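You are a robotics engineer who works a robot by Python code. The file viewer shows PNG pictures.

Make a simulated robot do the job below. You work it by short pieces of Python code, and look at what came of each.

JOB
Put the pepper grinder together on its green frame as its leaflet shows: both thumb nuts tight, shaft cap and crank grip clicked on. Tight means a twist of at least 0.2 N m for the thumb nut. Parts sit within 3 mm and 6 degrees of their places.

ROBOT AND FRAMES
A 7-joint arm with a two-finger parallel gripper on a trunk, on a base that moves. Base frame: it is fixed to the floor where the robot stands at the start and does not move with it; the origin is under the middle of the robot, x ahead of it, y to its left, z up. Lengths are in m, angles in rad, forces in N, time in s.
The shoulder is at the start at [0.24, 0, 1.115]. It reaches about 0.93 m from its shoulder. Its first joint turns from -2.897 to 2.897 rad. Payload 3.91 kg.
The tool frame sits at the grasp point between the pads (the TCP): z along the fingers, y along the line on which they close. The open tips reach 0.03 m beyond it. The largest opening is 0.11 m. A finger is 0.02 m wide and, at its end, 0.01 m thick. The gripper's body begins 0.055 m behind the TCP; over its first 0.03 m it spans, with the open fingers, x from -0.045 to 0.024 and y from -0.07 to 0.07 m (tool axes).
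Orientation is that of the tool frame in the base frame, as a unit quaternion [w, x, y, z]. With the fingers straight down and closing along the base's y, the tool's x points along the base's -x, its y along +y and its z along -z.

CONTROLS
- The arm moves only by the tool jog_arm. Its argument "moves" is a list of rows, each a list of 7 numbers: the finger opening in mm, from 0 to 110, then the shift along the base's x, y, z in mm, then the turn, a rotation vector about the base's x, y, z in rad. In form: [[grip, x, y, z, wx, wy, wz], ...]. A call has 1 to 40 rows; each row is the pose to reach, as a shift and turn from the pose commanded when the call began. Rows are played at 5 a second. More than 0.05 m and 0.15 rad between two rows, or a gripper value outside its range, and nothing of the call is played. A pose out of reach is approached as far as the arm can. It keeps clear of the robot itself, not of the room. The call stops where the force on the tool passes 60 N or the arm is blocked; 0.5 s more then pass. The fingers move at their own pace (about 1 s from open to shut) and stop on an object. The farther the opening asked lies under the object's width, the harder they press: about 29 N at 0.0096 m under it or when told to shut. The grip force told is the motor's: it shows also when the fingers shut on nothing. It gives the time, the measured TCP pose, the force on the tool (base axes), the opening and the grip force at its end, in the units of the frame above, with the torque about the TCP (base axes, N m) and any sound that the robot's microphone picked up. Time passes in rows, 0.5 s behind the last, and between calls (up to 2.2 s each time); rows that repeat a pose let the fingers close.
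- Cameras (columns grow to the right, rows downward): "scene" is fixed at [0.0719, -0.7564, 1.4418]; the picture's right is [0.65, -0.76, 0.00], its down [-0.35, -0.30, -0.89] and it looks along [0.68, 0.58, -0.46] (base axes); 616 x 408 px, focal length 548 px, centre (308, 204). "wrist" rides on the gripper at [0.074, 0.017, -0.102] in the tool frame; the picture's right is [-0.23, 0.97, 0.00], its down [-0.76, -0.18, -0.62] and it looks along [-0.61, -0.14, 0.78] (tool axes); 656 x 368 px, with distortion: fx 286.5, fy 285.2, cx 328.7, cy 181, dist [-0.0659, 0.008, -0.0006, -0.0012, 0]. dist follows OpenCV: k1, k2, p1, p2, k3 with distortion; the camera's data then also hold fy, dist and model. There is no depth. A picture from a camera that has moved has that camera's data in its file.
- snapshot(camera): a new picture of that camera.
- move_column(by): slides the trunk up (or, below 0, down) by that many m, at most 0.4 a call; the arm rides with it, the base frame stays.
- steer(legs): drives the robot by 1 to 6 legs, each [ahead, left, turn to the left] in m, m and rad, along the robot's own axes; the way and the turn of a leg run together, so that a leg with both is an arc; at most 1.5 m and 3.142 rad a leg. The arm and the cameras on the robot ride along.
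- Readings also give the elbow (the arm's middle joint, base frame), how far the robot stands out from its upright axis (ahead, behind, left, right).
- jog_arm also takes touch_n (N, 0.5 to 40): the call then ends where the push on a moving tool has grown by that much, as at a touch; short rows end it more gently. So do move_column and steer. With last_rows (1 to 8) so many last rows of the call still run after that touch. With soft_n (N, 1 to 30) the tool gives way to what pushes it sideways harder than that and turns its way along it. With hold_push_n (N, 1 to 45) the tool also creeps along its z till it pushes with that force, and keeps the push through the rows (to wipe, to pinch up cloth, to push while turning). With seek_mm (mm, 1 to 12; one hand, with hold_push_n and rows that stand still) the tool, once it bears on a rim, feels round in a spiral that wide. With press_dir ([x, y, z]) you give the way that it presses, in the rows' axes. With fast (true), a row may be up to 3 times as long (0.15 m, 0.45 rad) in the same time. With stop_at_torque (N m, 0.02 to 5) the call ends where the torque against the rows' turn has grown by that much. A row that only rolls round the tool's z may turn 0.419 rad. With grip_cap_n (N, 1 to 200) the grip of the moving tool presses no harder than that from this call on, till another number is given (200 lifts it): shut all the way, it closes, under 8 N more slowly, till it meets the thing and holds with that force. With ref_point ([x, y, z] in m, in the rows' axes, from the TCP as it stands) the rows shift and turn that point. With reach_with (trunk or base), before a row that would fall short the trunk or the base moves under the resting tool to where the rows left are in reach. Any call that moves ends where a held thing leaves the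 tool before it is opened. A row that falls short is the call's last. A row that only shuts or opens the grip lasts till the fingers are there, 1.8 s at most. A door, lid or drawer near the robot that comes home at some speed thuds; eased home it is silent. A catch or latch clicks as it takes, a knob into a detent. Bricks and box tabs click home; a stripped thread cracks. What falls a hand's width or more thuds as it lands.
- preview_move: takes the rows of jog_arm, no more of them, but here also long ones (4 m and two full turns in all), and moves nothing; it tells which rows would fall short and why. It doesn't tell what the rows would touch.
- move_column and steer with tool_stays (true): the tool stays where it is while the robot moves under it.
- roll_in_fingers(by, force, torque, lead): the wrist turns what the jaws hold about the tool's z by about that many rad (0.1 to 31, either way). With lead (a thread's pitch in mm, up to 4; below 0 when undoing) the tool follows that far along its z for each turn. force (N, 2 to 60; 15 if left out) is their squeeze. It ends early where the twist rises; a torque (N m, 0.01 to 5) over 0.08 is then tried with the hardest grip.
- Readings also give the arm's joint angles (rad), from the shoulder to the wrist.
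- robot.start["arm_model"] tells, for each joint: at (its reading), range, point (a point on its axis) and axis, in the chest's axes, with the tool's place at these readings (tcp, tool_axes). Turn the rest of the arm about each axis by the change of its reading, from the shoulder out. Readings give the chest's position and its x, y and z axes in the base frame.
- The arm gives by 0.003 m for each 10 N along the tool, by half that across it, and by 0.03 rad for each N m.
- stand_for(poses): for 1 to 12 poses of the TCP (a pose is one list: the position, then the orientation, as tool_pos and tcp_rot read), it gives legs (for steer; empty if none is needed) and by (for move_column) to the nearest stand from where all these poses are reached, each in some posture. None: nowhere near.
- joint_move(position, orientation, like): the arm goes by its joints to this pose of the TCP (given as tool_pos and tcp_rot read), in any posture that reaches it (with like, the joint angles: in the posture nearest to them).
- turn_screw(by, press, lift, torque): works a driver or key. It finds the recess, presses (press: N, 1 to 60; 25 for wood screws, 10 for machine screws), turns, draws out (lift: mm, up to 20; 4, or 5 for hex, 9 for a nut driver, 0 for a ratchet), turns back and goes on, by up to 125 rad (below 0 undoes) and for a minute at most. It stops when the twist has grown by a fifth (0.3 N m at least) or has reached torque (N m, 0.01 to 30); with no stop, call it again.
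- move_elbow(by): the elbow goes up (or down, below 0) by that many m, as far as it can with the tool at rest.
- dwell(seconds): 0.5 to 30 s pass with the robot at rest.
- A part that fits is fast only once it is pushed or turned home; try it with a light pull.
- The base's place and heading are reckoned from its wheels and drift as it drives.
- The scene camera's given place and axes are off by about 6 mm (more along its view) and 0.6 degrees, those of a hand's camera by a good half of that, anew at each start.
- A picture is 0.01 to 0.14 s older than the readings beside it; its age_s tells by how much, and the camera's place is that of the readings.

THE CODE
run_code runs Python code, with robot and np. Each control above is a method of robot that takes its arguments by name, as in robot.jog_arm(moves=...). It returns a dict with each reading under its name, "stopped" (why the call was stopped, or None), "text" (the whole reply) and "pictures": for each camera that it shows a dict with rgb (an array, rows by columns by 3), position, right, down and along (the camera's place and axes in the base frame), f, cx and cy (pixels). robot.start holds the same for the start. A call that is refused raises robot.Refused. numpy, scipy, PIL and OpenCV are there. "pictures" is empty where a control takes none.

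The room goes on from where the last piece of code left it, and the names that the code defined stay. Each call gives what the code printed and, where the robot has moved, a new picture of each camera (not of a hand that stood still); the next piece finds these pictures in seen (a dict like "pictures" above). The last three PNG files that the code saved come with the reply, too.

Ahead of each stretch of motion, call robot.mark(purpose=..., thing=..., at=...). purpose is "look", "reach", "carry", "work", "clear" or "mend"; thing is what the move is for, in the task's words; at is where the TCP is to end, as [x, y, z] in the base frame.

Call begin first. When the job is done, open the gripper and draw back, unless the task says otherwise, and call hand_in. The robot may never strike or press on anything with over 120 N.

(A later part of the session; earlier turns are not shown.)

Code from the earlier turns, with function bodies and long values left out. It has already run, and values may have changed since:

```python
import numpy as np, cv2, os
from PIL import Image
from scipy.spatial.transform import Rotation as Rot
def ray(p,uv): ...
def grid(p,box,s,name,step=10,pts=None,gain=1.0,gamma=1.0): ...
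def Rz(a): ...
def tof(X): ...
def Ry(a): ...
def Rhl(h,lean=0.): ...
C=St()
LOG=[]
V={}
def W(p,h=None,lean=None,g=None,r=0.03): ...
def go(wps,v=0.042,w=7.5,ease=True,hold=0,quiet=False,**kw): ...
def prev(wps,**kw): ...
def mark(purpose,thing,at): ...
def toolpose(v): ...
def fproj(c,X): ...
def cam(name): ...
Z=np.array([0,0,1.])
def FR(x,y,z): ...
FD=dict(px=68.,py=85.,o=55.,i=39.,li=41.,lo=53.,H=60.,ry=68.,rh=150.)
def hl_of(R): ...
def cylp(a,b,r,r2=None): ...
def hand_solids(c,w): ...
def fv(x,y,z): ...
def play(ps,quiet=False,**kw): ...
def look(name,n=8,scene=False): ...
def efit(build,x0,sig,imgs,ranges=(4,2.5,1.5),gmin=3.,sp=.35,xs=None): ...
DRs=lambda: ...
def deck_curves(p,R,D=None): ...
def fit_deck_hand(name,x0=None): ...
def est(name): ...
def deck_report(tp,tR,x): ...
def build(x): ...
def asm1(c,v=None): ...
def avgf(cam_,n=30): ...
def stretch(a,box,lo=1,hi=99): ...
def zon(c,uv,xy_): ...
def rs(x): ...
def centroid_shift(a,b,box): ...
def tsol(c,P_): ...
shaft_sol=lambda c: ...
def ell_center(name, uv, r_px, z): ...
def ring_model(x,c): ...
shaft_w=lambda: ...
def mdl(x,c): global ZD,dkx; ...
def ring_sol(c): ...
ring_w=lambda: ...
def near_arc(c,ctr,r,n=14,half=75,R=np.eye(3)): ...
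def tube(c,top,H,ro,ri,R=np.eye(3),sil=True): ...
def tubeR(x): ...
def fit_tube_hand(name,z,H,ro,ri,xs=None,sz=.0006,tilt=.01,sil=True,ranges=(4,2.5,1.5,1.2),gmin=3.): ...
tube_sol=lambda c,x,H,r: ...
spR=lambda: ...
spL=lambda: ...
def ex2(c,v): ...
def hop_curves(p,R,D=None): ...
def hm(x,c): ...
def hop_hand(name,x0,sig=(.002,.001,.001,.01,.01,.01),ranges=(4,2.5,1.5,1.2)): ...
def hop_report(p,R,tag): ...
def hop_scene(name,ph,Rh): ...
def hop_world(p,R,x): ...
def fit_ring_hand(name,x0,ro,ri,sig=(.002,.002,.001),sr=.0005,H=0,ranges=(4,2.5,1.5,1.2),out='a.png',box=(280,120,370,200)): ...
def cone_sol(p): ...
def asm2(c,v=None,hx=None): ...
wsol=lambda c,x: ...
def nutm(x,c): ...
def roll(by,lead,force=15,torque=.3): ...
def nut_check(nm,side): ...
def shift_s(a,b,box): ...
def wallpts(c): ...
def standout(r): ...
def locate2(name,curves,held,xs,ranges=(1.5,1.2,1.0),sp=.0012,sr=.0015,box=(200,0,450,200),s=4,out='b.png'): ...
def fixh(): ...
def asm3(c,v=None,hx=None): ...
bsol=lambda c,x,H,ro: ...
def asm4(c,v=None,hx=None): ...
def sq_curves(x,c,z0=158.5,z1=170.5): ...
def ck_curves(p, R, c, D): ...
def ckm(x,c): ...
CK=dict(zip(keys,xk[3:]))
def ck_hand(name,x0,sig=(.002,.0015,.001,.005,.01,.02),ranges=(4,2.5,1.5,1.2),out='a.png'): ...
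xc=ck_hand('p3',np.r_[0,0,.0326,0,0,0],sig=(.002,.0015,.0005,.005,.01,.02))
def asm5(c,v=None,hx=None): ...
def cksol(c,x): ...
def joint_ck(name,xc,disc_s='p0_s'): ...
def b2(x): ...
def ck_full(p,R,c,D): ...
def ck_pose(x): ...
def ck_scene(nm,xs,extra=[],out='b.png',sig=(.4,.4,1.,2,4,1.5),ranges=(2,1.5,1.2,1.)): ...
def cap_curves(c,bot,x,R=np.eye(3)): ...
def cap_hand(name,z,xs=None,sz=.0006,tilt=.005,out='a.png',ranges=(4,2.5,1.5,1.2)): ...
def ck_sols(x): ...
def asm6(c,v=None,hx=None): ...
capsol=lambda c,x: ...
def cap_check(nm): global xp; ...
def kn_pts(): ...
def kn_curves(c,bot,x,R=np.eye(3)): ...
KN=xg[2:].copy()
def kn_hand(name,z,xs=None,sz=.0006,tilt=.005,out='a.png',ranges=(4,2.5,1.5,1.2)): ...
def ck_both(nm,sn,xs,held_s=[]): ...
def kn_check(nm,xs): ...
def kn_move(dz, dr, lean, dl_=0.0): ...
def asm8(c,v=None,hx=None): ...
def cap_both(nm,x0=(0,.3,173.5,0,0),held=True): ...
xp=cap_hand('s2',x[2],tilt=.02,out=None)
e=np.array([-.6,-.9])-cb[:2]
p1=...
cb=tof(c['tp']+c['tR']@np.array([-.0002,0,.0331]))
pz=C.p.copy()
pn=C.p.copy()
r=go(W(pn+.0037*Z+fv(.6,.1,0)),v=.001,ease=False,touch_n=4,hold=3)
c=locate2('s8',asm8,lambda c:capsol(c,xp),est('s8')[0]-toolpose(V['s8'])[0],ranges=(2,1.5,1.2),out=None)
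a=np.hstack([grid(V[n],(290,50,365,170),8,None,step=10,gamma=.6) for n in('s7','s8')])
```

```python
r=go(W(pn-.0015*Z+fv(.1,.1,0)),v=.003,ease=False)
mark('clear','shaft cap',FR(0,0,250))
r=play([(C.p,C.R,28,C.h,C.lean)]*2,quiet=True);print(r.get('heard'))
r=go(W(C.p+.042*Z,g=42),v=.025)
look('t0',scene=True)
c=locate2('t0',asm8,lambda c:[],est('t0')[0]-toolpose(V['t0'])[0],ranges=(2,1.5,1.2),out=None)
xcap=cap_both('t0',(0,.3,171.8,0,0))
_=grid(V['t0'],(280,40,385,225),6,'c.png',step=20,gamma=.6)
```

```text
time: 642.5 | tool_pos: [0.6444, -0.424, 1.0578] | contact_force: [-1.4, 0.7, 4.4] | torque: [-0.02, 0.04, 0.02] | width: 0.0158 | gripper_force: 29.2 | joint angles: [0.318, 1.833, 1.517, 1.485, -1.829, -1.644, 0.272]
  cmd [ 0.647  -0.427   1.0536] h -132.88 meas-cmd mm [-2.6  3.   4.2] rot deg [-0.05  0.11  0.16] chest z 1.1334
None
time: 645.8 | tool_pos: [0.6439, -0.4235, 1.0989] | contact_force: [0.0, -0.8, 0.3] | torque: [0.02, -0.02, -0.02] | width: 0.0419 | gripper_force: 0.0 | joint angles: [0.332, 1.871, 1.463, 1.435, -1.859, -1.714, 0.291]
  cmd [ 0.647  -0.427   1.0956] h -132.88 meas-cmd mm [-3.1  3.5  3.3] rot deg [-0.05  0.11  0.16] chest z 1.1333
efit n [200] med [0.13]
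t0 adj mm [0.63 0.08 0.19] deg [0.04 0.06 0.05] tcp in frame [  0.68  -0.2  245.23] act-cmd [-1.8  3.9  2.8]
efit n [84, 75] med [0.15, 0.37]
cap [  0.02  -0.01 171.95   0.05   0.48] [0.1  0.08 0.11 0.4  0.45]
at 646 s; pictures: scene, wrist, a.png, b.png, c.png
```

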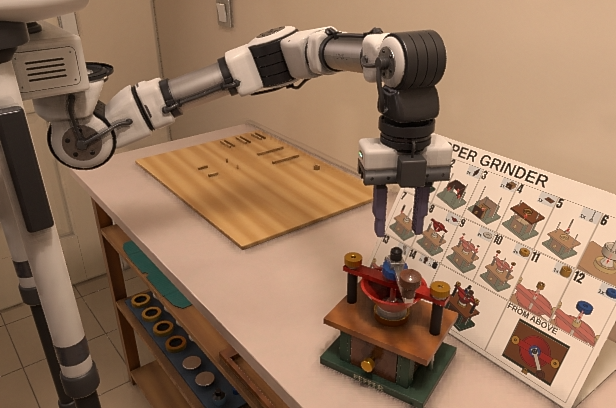

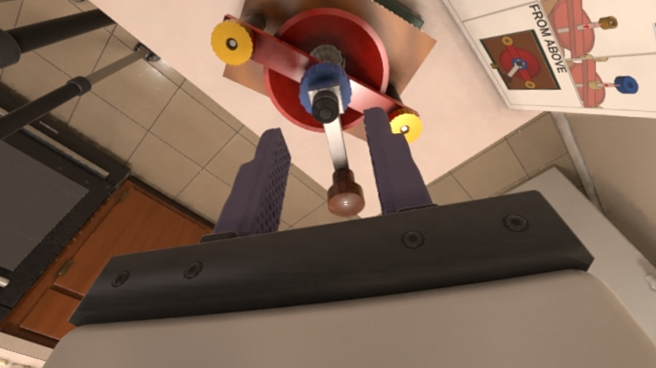

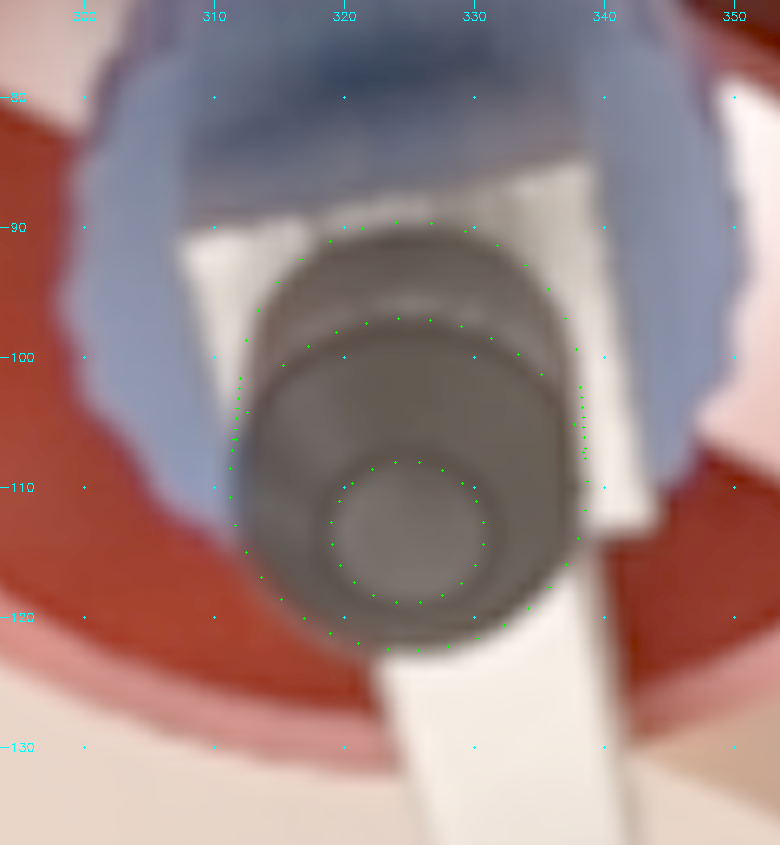

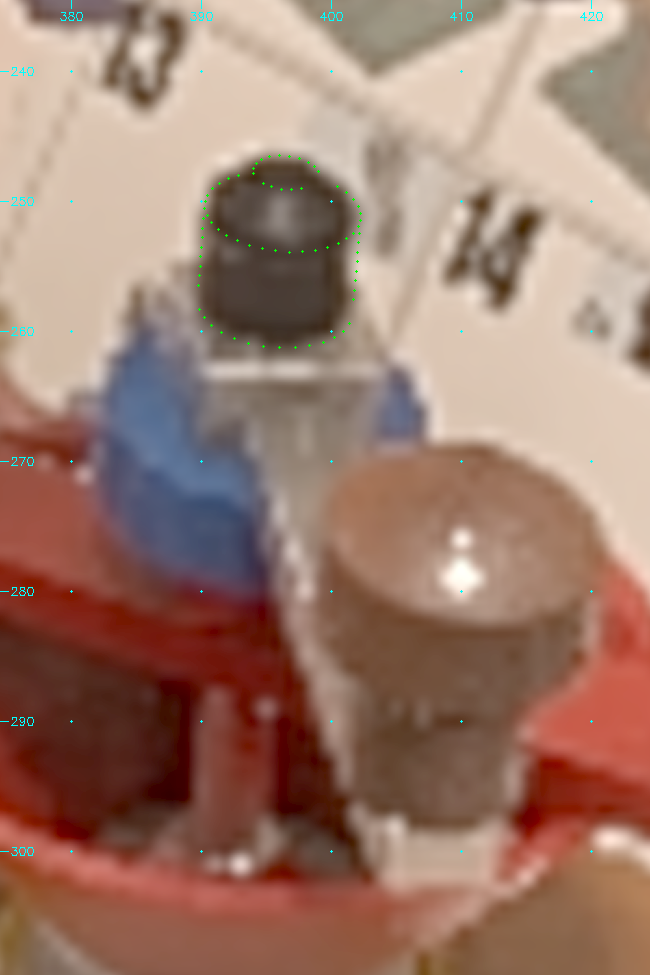

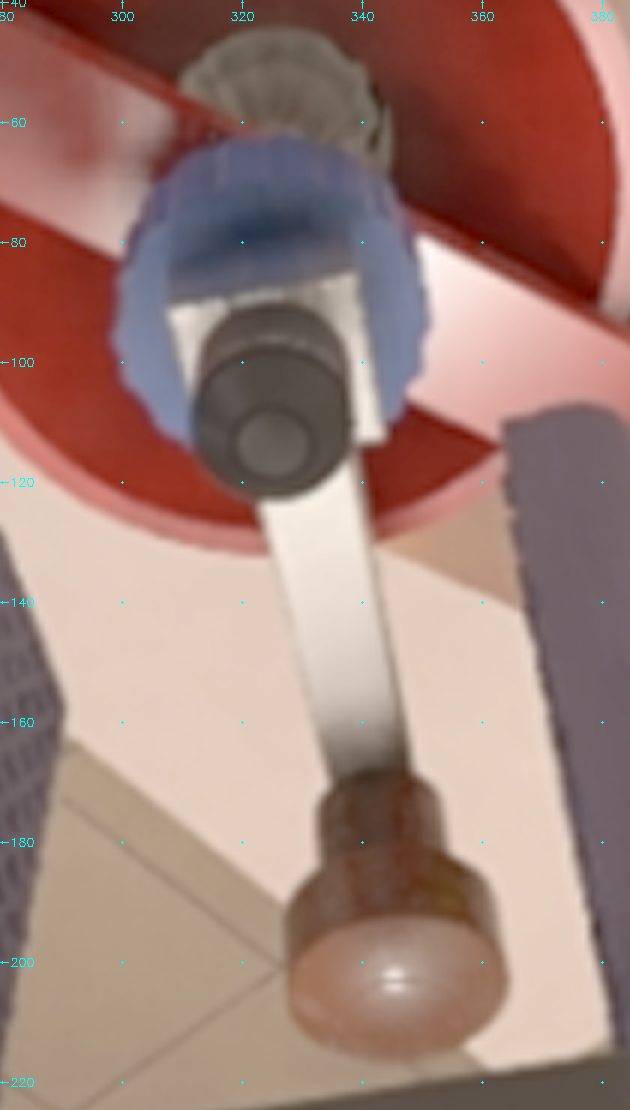

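```python
def final_fit(nm):
    cw=cam(nm);cs=cam(nm+'_s');hs=hand_solids(cw,V[nm]['width'])
    def b(x):
        p,R=ck_pose(x[:6]);kbot=p+R@np.array([CK['L']+x[11],x[12],x[6]])*1e-3;out=[]
        Rd=Rz(np.radians(-133))@Ry(np.radians(x[7]))@Rot.from_rotvec([np.radians(x[8]),0,0]).as_matrix();dt=FR(x[13],x[14],x[9])
        for c in(cw,cs):
            c1,s1=ck_full(p,R,c,CK);c1=[k for i,k in enumerate(c1) if i not in(4,5,6,7,13)]
            if c is cw:c1=c1[:-2]
            c2,s2=kn_curves(c,kbot,KN,R);s2=s2+[cylp(kbot+R[:,2]*.0004,kbot+R[:,2]*.02,KN[2]-.0005)]
            c3=tube(c,dt,.012,.0176,0,Rd);s3=[cylp(dt-Rd[:,2]*.0004,dt-Rd[:,2]*.0116,.0168)]
            out.append((c,c1+c2+c3,s1+s2+s3+hs+[cylp(FR(0,0,172),FR(0,0,184),.0088),cylp(FR(0,0,184),FR(0,0,189),.0088,.004)]))
        return out
    x,sd,o=efit(b,[0,0,159,-133,4.5,0,8,2,0,158.5,0,0,0,0,0],[.8,.8,1,2,3,3,1.5,3,3,1,1,.4,.4,.8,.8],[cw['rgb'],cs['rgb']],(3,2,1.5,1.2,1))
    print('crank xyz',x[:3].round(2),'yaw,pitch,roll',x[3:6].round(2),sd[3:6].round(2),'knob above crank bottom',x[6].round(2),x[11:13].round(2),'disc pitch,roll',x[7:9].round(2),'top',x[[13,14,9]].round(2))
    grid(cw,(280,50,385,225),7,'a.png',step=20,gamma=.6,pts=o[0]);grid(cs,(372,238,430,312),14,'b.png',step=20,gamma=.6,pts=o[1]);return x
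xf=final_fit('t0');xf0=final_fit('s0');xf=final_fit('t0')
```

```text
efit n [222, 235] med [0.19, 0.2]
crank xyz [  0.35   0.31 158.79] yaw,pitch,roll [-134.38    5.69   -1.09] [0.09 0.17 0.16] knob above crank bottom 8.62 [-0.07 -0.01] disc pitch,roll [ 6.13 -0.51] top [  0.05   0.19 159.02]
efit n [211, 255] med [0.16, 0.25]
crank xyz [  0.09  -0.53 159.29] yaw,pitch,roll [-135.48    8.5    -0.78] [0.08 0.18 0.17] knob above crank bottom 8.77 [-0.2   0.09] disc pitch,roll [8.03 1.34] top [ -1.1   -0.59 159.76]
efit n [222, 235] med [0.19, 0.2]
crank xyz [  0.35   0.31 158.79] yaw,pitch,roll [-134.38    5.69   -1.09] [0.09 0.17 0.16] knob above crank bottom 8.62 [-0.07 -0.01] disc pitch,roll [ 6.13 -0.51] top [  0.05   0.19 159.02]
at 646 s; pictures: a.png, b.png
```

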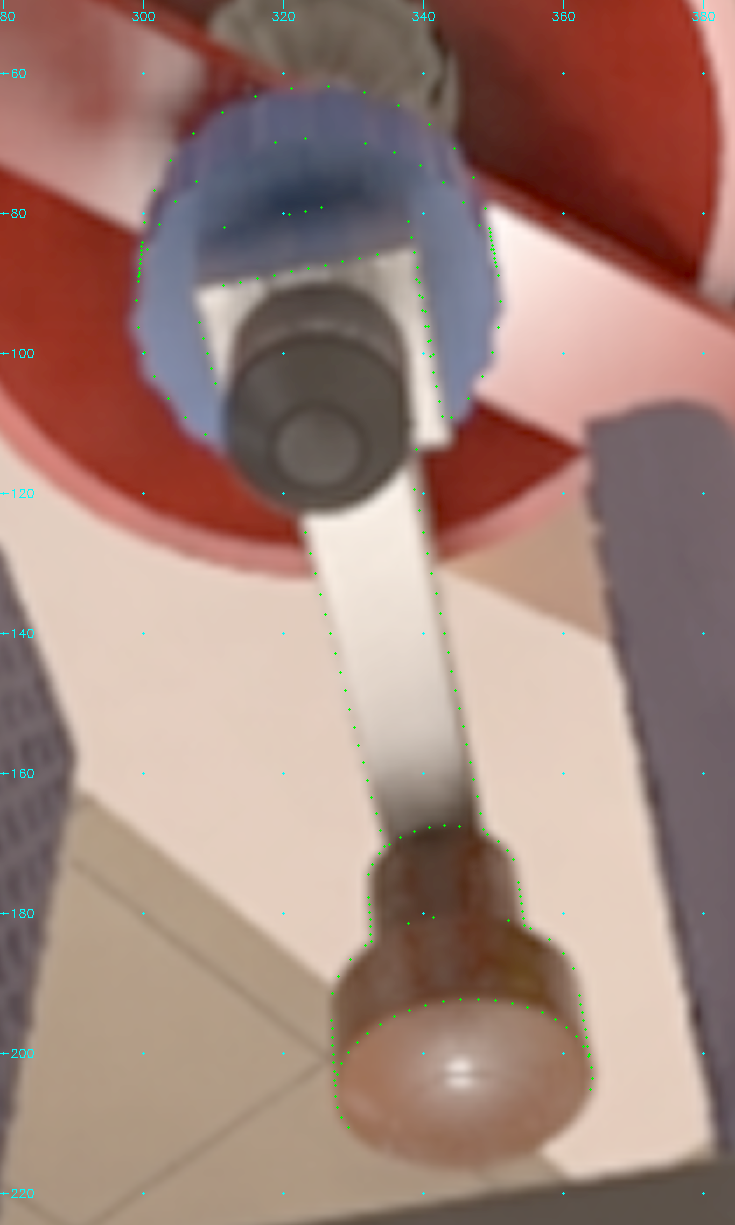

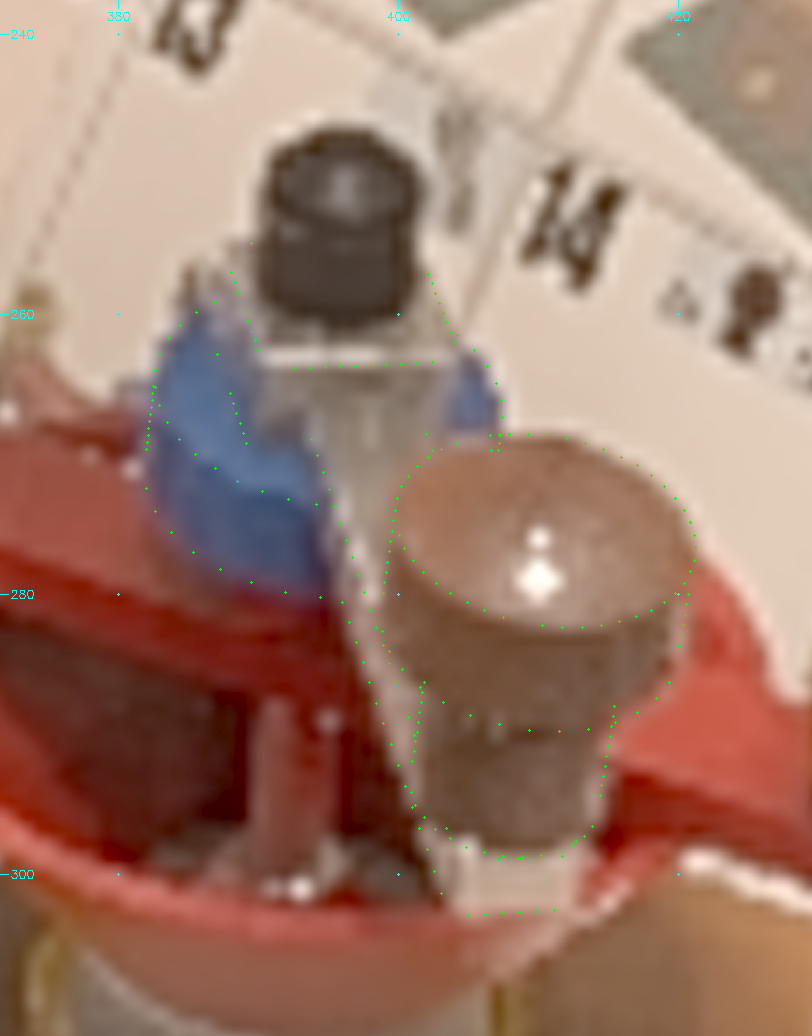

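```python
r=robot.dwell(seconds=15);C.last=r;print(r.get('heard'))
look('t1',n=16,scene=True);V['t1']['adj']=V['t0']['adj'].copy()
print('knob scene',shift_s('t0_s','t1_s',(396,266,424,305)),'cap',shift_s('t0_s','t1_s',(386,244,405,262)),'wrist knob',shift_s('t0','t1',(322,165,368,218)),'wrist nut',shift_s('t0','t1',(205,15,260,70)))
c=locate2('t1',asm8,lambda c:[],V['t0']['adj'][:3],ranges=(2,1.5,1.2),out=None)
xf=final_fit('t1')
def disc_fit(wn,sn,occ_w,occ_s):
    cw=cam(wn);cs=cam(sn)
    def b(x):
        Rd=Rz(np.radians(-133))@Ry(np.radians(x[3]))@Rot.from_rotvec([np.radians(x[4]),0,0]).as_matrix();dt=FR(*x[:3])
        return [(cw,tube(cw,dt,.012,.0176,0,Rd),occ_w(cw)+hand_solids(cw,V[wn]['width'])),(cs,tube(cs,dt,.012,.0176,0,Rd),occ_s)]
    x,sd,o=efit(b,[0,0,158.5,2,0],[.8,.8,1,3,3],[cw['rgb'],cs['rgb']],(3,2,1.5,1.2,1));print(wn,sn,'disc',x.round(2),sd.round(2));return x,o
_=disc_fit('p3','p0_s',lambda c:cksol(c,xc),[cylp(FR(0,0,158),FR(0,0,181),.0036)])
cks=ck_sols(np.r_[0,.5,159,-133.5,6,0])+[cylp(FR(0,0,171),FR(0,0,190),.009)]
_=disc_fit('q3','q0_s',lambda c:cks+capsol(c,xp),cks)
kns=[cylp(FR(-55,-43,158),FR(-58.5,-46,196),.0145)]
_=disc_fit('t1','t1_s',lambda c:cks,cks+kns)
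_=disc_fit('s7','s7_s',lambda c:cks,cks+kns+hand_solids(cam('s7'),.016))
```

```text
None
knob scene (array([0., 0.], dtype=float32), 1.0) cap (array([-0.01, -0.01], dtype=float32), 1.0) wrist knob (array([-0.38, -0.03], dtype=float32), 0.987) wrist nut (array([-0.4 ,  0.09], dtype=float32), 0.975)
efit n [202] med [0.12]
t1 adj mm [0.69 0.1  0.16] deg [0.03 0.08 0.04] tcp in frame [  0.9   -0.43 245.2 ] act-cmd [-1.5  3.7  2.8]
efit n [225, 233] med [0.22, 0.21]
crank xyz [  0.41   0.27 158.8 ] yaw,pitch,roll [-134.47    5.72   -0.99] [0.09 0.17 0.17] knob above crank bottom 8.68 [-0.1   0.08] disc pitch,roll [5.5  0.35] top [ -0.03   0.27 159.12]
efit n [48, 71] med [0.28, 0.13]
p3 p0_s disc [  0.17   0.09 158.27   0.33  -0.4 ] [0.08 0.07 0.11 0.47 0.45]
efit n [53, 50] med [0.21, 0.2]
q3 q0_s disc [  0.01   0.16 158.21   1.35  -0.51] [0.07 0.07 0.16 0.61 0.48]
efit n [61, 36] med [0.31, 0.15]
t1 t1_s disc [ -0.02   0.33 159.12   5.16   0.52] [0.08 0.08 0.18 0.7  0.57]
efit n [44, 33] med [0.32, 0.15]
s7 s7_s disc [  0.     0.43 158.48   3.88   0.52] [0.08 0.07 0.18 0.57 0.5 ]
at 661 s; pictures: scene, wrist, a.png, b.png
```

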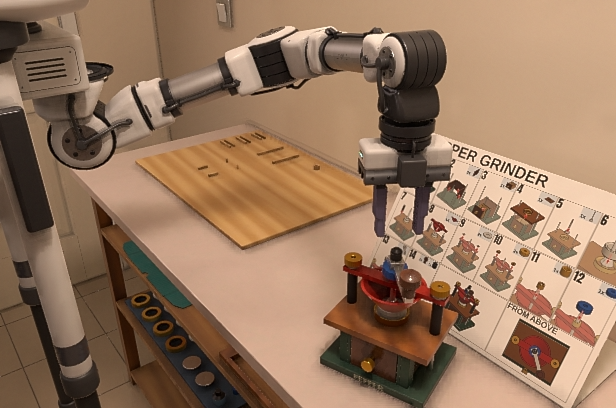

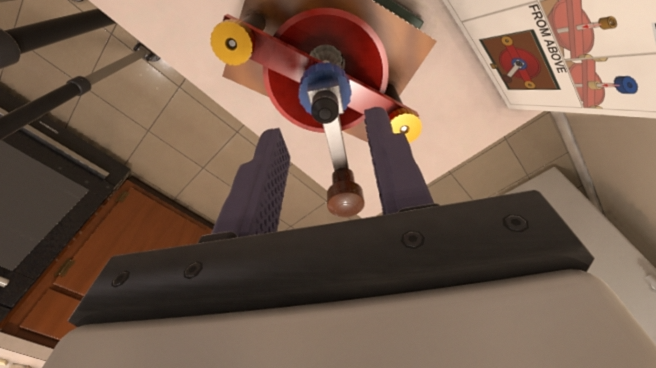

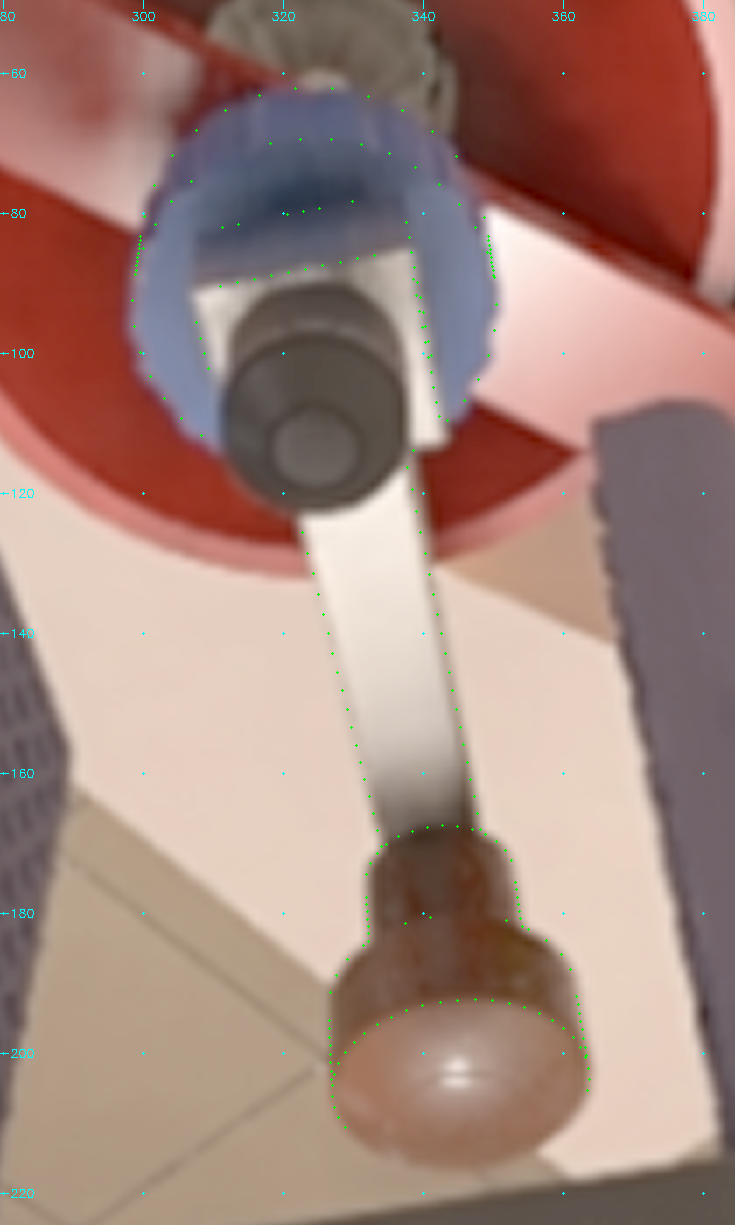

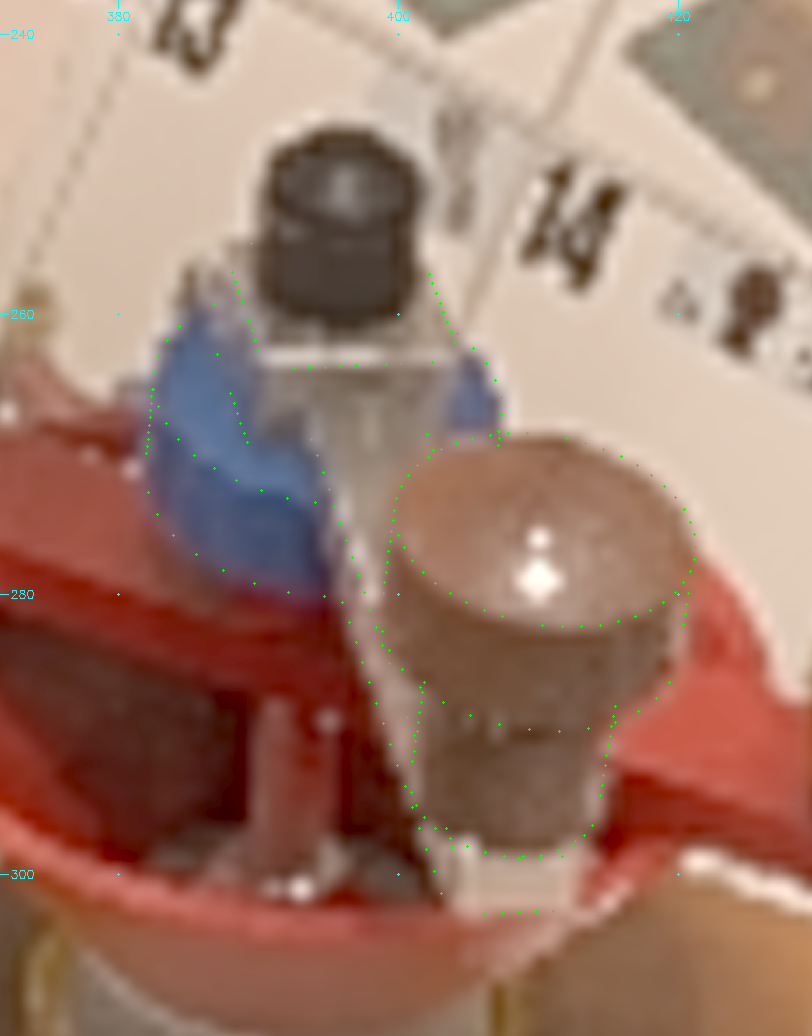

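```python
def undist_crop(nm,ctr,half=110,s=5):
    # pinhole view turned toward the picture
    c=cam(nm);o,d=ray(c,ctr);a=d/np.linalg.norm(d);rt=np.cross(c['down'],a);rt/=np.linalg.norm(rt);dn=np.cross(a,rt)
    n=half*2*s//2;f=286*s;uu,vv=np.meshgrid(np.arange(n*2)-n,np.arange(n*2)-n)
    X=o+(a+uu[...,None]/f*rt+vv[...,None]/f*dn).reshape(-1,3);U=fproj(c,X).reshape(2*n,2*n,2).astype(np.float32)
    return cv2.remap(c['rgb'],U[...,0],U[...,1],cv2.INTER_CUBIC)
ims=[undist_crop('o4',(483,175),45,7),undist_crop('n4',(485,182),45,7),undist_crop('l7',(432,172),45,7),undist_crop('p4',(548,80),45,7)]
ims=[(np.clip(i/255.,0,1)**.7*255).astype(np.uint8) for i in ims];LF=ims
Image.fromarray(np.vstack([np.hstack(ims[:2]),np.hstack(ims[2:])])).save('a.png');print(ims[0].shape)
```

```text
(630, 630, 3)
at 661 s; pictures: a.png
```

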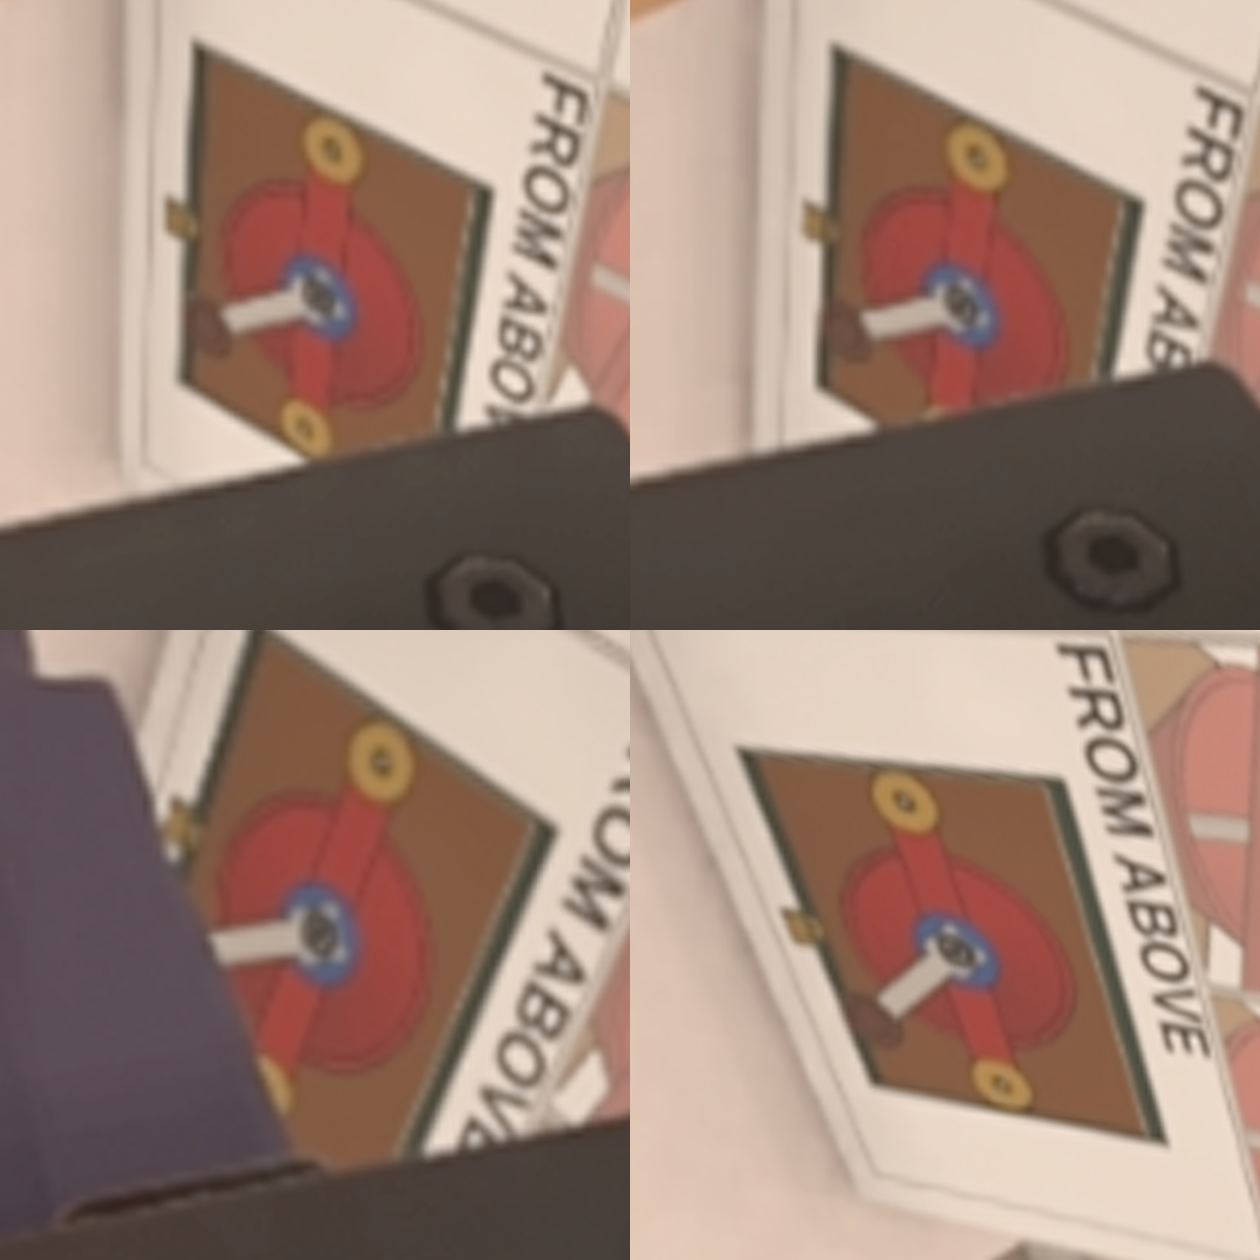

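```python
print(FD)
src=np.float32([(107,117),(433,150),(538,516),(242,454)])
def rect(ax,ay,s=5):
    dst=np.float32([(-ay,ax),(-ay,-ax),(ay,-ax),(ay,ax)])*s+np.float32([500,420])
    H=cv2.getPerspectiveTransform(src,dst);return cv2.warpPerspective(LF[3],H,(1000,840),flags=cv2.INTER_CUBIC)
im=rect(65.,85.).copy()
g=cv2.GaussianBlur(im,(0,0),2).astype(float)
red=(g[...,0]>1.75*g[...,1])
ys,xs=np.nonzero(red);print('red extent',xs.min(),xs.max(),ys.min(),ys.max())
wh=(g[...,2]>150)&(g[...,1]>160);yy,xx=np.mgrid[:840,:1000];rr=np.hypot(xx-500,yy-420);wh&=(rr>95)&(rr<255)
P=np.c_[xx[wh],yy[wh]].astype(float);m=P.mean(0);w_,v_=np.linalg.eigh(np.cov(P.T));print('arm centroid angle',np.degrees(np.arctan2(m[0]-500,m[1]-420)),'axis',np.degrees(np.arctan(v_[0,1]/v_[1,1])))
cv2.circle(im,(500,420),int(47.9*5),(0,255,0),1)
for s in(1,-1):cv2.circle(im,(500+s*340,420),67,(0,255,0),1)
a=np.radians(40);cv2.line(im,(500,420),(int(500+350*np.sin(a)),int(420+350*np.cos(a))),(0,255,0),1);cv2.circle(im,(int(500+350*np.sin(a)),int(420+350*np.cos(a))),68,(0,255,0),1)
Image.fromarray(im).save('a.png')
```

```text
{'px': np.float64(67.61916817433327), 'py': np.float64(84.66230771460073), 'o': np.float64(55.68677051936803), 'i': np.float64(37.988400458109794), 'li': np.float64(40.87641927009766), 'lo': np.float64(54.33130496270526), 'H': np.float64(61.077665471907075), 'ry': np.float64(68.0), 'rh': np.float64(148.42795994937148), 'rr': np.float64(2.900303916931063)}
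red extent 221 784 191 654
arm centroid angle 41.479055623584536 axis 41.289988316612146
at 661 s; pictures: a.png
```

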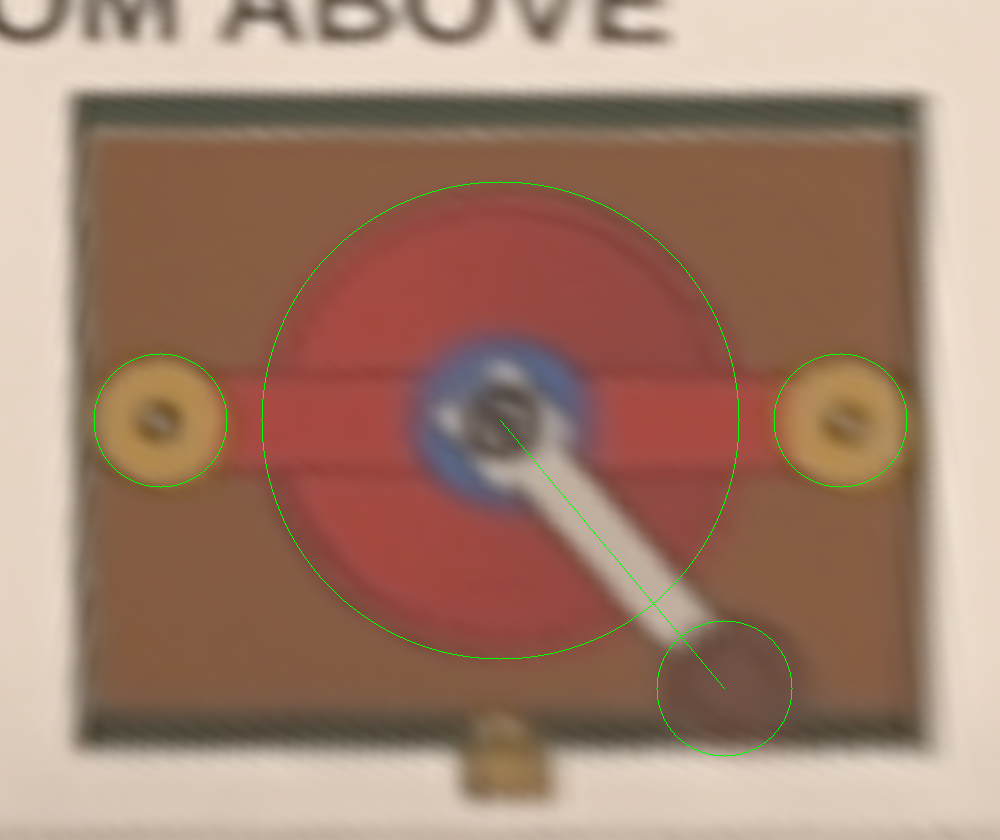

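```python
mark('mend','crank',FR(.9,.8,205))
c=cam('t1');G=FR(0,0,171.95+33.2);Gc=C.p+(G-c['tp'])+fv(-.5,-.3,0)
r=go(W(Gc,g=26),v=.015,quiet=True)
look('t2');x=cap_hand('t2',.0332,tilt=.005,out=None)
assert np.linalg.norm(x[:2])<.003
pc=C.p+cam('t2')['tR']@np.r_[x[:2]*.6,0]
r=play([(pc,C.R,25,C.h,C.lean),(pc,C.R,0,C.h,C.lean),(pc,C.R,0,C.h,C.lean)])
look('t3',scene=True);xp=cap_hand('t3',x[2],tilt=.005,out=None)
c=locate2('t3',asm8,lambda c:capsol(c,xp),est('t3')[0]-toolpose(V['t3'])[0],ranges=(2,1.5,1.2),out=None)
cb=tof(c['tp']+c['tR']@xp[:3]);print('cap bottom',cb)
e=np.array([1.0,1.1])-cb[:2];e*=min(1,1.8/np.linalg.norm(e));print(e)
Rn=Rhl(C.h+1.5,-.7);tip=C.p+C.R@xp[:3]+fv(e[0],e[1],-.3)
r=go(W(tip-Rn@xp[:3],C.h+1.5,-.7),v=.0008,w=.6,ease=False,touch_n=3.5,hold=3)
look('t4',scene=True)
c=locate2('t4',asm8,lambda c:capsol(c,xp),est('t4')[0]-toolpose(V['t4'])[0],ranges=(2,1.5,1.2),out=None)
print('cap bottom',tof(c['tp']+c['tR']@xp[:3]),hl_of(c['tR']))
print('knob shift px',shift_s('t1_s','t4_s',(398,272,424,305)),shift_s('t1_s','t3_s',(398,272,424,305)))
a=np.hstack([grid(V[n+'_s'],(375,235,425,310),12,None,step=10,gamma=.6) for n in('t3','t4')]);Image.fromarray(a).save('c.png')
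```

```text
efit n [71] med [0.3]
t2 bottom [ 0.08  0.86 32.81] tilt [ 0.01 -0.12] sd [0.23 0.07 0.44]
time: 664.1 | tool_pos: [0.6439, -0.4243, 1.0577] | contact_force: [-0.3, -0.5, 0.1] | mean force: [-0.34, 0.17, -0.35] | torque: [0.0, 0.01, 0.01] | width: 0.0155 | gripper_force: 29.2 | joint angles: [0.321, 1.826, 1.508, 1.482, -1.82, -1.653, 0.272]
  cmd [ 0.646  -0.4273  1.0555] h -132.88 meas-cmd mm [-2.1  3.   2.2] rot deg [-0.05  0.11  0.16] chest z 1.1329
efit n [41] med [0.55]
t3 bottom [ 0.47 -0.21 32.25] tilt [ 0.01 -0.07] sd [0.33 0.13 0.51]
efit n [225] med [0.2]
t3 adj mm [ 0.23  0.51 -0.67] deg [-0.03  0.08 -0.05] tcp in frame [ -0.35  -0.37 204.35] act-cmd [-1.8  4.   2. ]
cap bottom [ -0.2562   0.0757 172.1075]
[1.2562 1.0243]
time: 665.5 | tool_pos: [0.6447, -0.4224, 1.0573] | contact_force: [-1.1, -1.0, 0.5] | mean force: [-0.46, -0.67, -0.28] | torque: [-0.07, 0.1, 0.03] | width: 0.0155 | gripper_force: 28.5 | joint angles: [0.307, 1.82, 1.501, 1.494, -1.822, -1.642, 0.246]
  cmd [ 0.6474 -0.4259  1.0552] h -131.38 meas-cmd mm [-2.7  3.5  2.1] rot deg [-0.06  0.28  0.15] chest z 1.1329
efit n [226] med [0.21]
t4 adj mm [ 1.43 -0.53 -0.37] deg [-0.04  0.08  0.05] tcp in frame [  1.27   0.91 203.85] act-cmd [-1.7  4.   1.8]
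cap bottom [  1.0107   1.1032 171.6014] (np.float64(-131.20200586946171), np.float64(-0.9565584806189724), np.float64(-0.18269395795672372))
knob shift px (array([ 0.13, -1.67], dtype=float32), 0.836) (array([-0.01, -0.05], dtype=float32), 0.982)
at 666 s; pictures: scene, wrist, c.png
```

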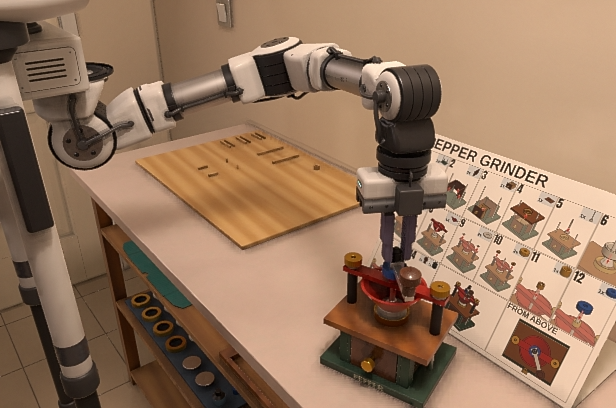

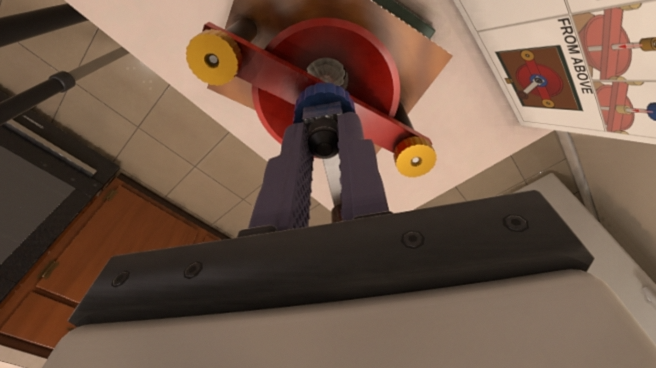

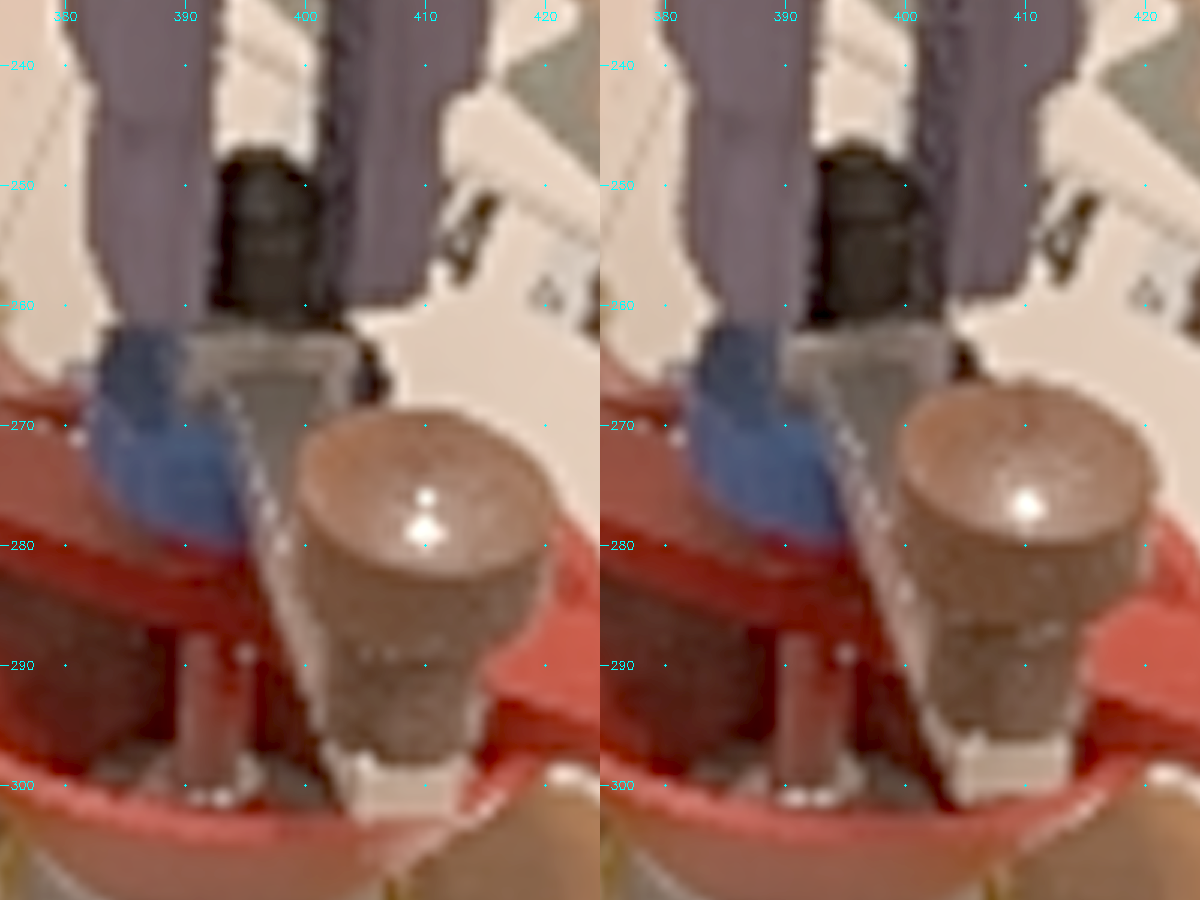

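```python
mark('clear','shaft cap',FR(0,0,250))
r=play([(C.p,C.R,28,C.h,C.lean)]*2,quiet=True);print(r.get('heard'))
r=go(W(C.p+.042*Z,lean=0,g=42),v=.025)
look('t5',scene=True)
c=locate2('t5',asm8,lambda c:[],est('t5')[0]-toolpose(V['t5'])[0],ranges=(2,1.5,1.2),out=None)
xcap=cap_both('t5',(.8,.9,171.8,0,0))
xf=final_fit('t5')
_=disc_fit('t5','t5_s',lambda c:cks,cks+kns)
print('knob shift px',shift_s('t1_s','t5_s',(398,272,424,305)))
```

```text
None
time: 668.1 | tool_pos: [0.645, -0.4225, 1.099] | contact_force: [0.2, -0.3, 0.1] | torque: [0.0, 0.02, -0.02] | width: 0.0448 | gripper_force: 0.0 | joint angles: [0.325, 1.88, 1.468, 1.442, -1.868, -1.705, 0.265]
  cmd [ 0.6474 -0.4259  1.0972] h -131.38 meas-cmd mm [-2.4  3.4  1.8] rot deg [-0.1  -0.05  0.15] chest z 1.1331
efit n [203] med [0.14]
t5 adj mm [ 1.36  0.95 -0.04] deg [0.02 0.1  0.  ] tcp in frame [  1.69   1.45 245.83] act-cmd [-1.4  4.6  1.8]
efit n [85, 73] med [0.16, 0.35]
cap [  0.56   0.53 172.32  -0.08   0.85] [0.1  0.08 0.12 0.39 0.44]
efit n [223, 240] med [0.2, 0.23]
crank xyz [ -0.26  -0.04 159.25] yaw,pitch,roll [-133.78    5.29   -0.78] [0.09 0.18 0.16] knob above crank bottom 7.72 [-1.07 -0.01] disc pitch,roll [ 5.78 -0.19] top [  0.3    0.53 159.05]
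efit n [60, 37] med [0.22, 0.16]
t5 t5_s disc [  0.31   0.55 159.02   5.59  -0.26] [0.08 0.07 0.18 0.73 0.54]
knob shift px (array([ 0.28, -0.21], dtype=float32), 0.936)
at 668 s; pictures: scene, wrist, a.png, b.png
```

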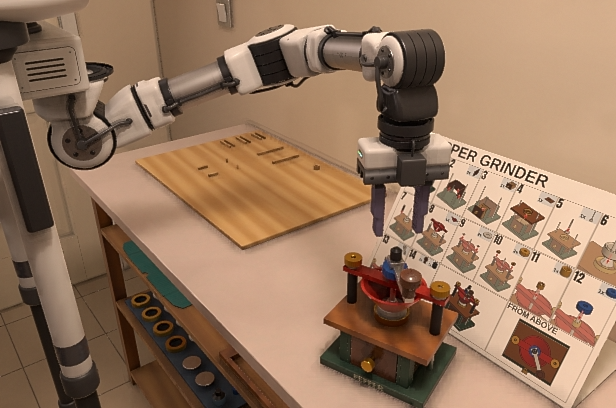

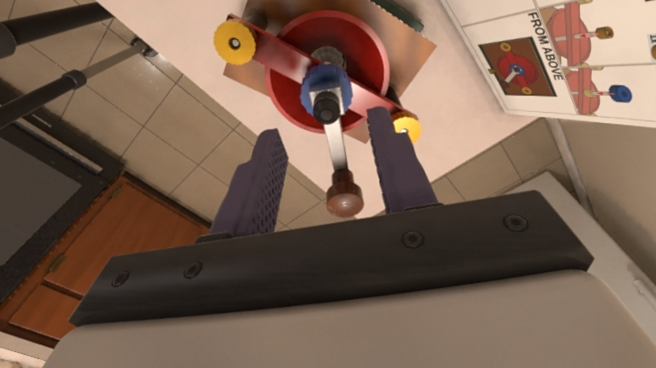

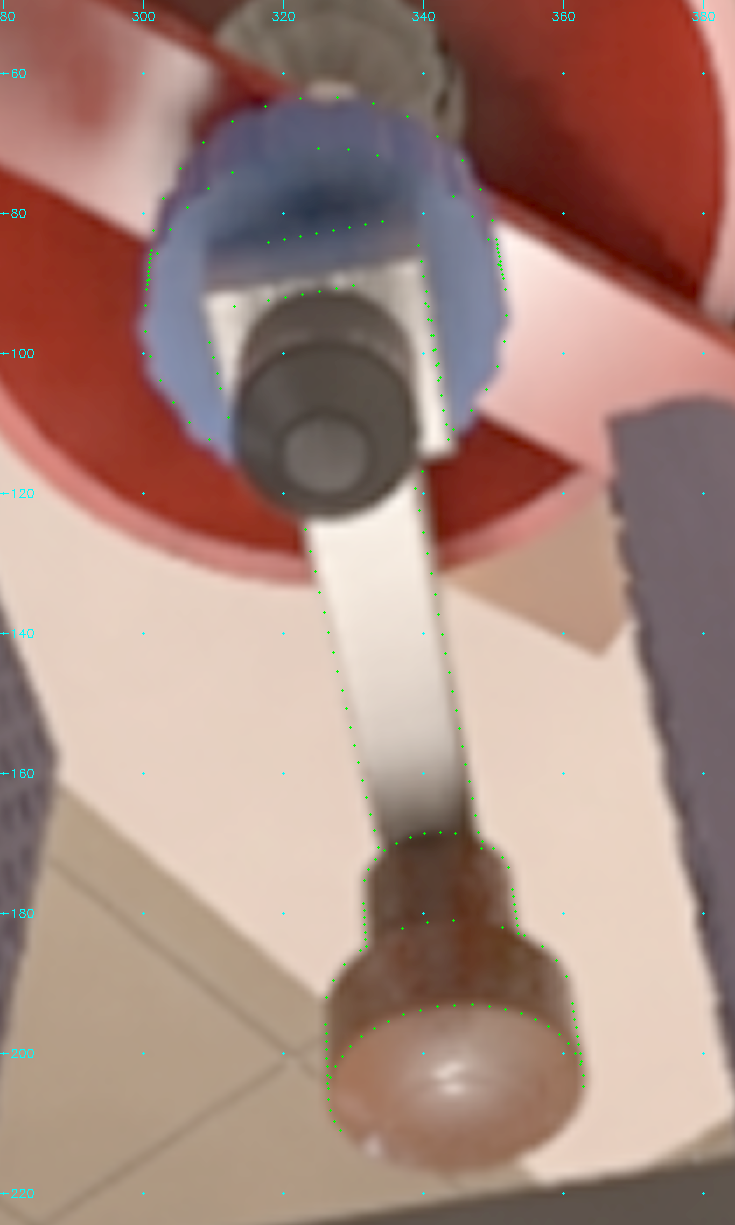

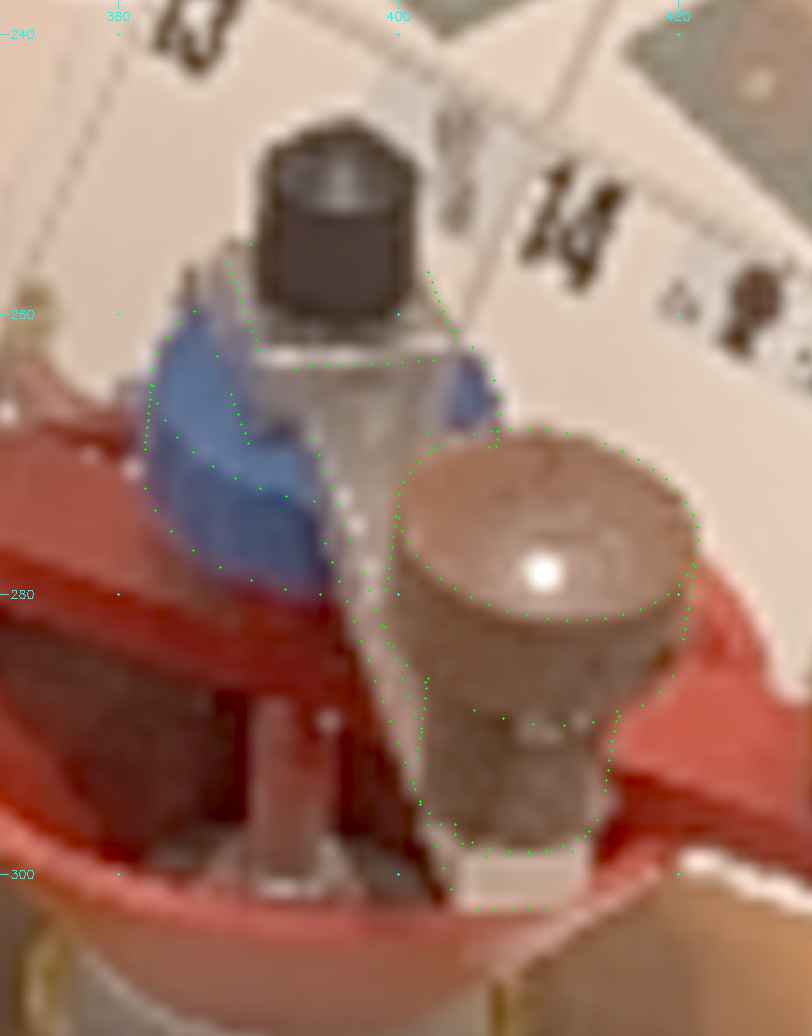

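```python
end=np.array([.66,-.20,1.17])
mark('clear','pepper grinder',end)
wps=[W(C.p+.05*Z,g=60,r=.04),W(end,-110,0,70)]
prev(wps);r=go(wps)
look('u0',scene=True)
_=grid(V['u0_s'],(305,235,470,408),6,'a.png',step=0,gamma=.75)
for box in[(314,335,350,375),(400,370,440,404),(345,350,390,385)]: print(shift_s('i0_s','u0_s',box))
print('leaflet',shift_s('i0_s','u0_s',(480,170,600,290)),'tray',shift_s('i0_s','u0_s',(225,225,300,255)),'knob',shift_s('t5_s','u0_s',(398,272,424,305)))
print([(k[2]['time'],k[2]['heard']) for k in LOG if 'heard' in k[2]])
print('max force',max(np.linalg.norm(k[2]['contact_force']) for k in LOG))
```

```text
9 rows: every row is in reach
time: 671.0 | tool_pos: [0.6575, -0.1963, 1.172] | contact_force: [0.0, 0.0, 0.3] | torque: [-0.03, 0.02, 0.03] | width: 0.0695 | gripper_force: 0.0 | joint angles: [-0.3, 1.99, 1.094, 2.059, -2.173, -1.754, -0.223]
  cmd [ 0.66 -0.2   1.17] h -110.0 meas-cmd mm [-2.5  3.7  2. ] rot deg [0.19 0.13 0.05] chest z 1.1336
(array([ 0.02, -0.12], dtype=float32), 0.997)
(array([-0.09, -0.07], dtype=float32), 0.998)
(array([-0.07, -0.02], dtype=float32), 0.992)
leaflet (array([-0.,  0.], dtype=float32), 1.0) tray (array([-0.16,  0.1 ], dtype=float32), 0.924) knob (array([ 0.01, -0.  ], dtype=float32), 0.997)
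[(604.7, 'snap'), (623.9, 'snap, pop'), (639.4, 'snap')]
max force 20.52535017971679
at 671 s; pictures: scene, wrist, a.png
```

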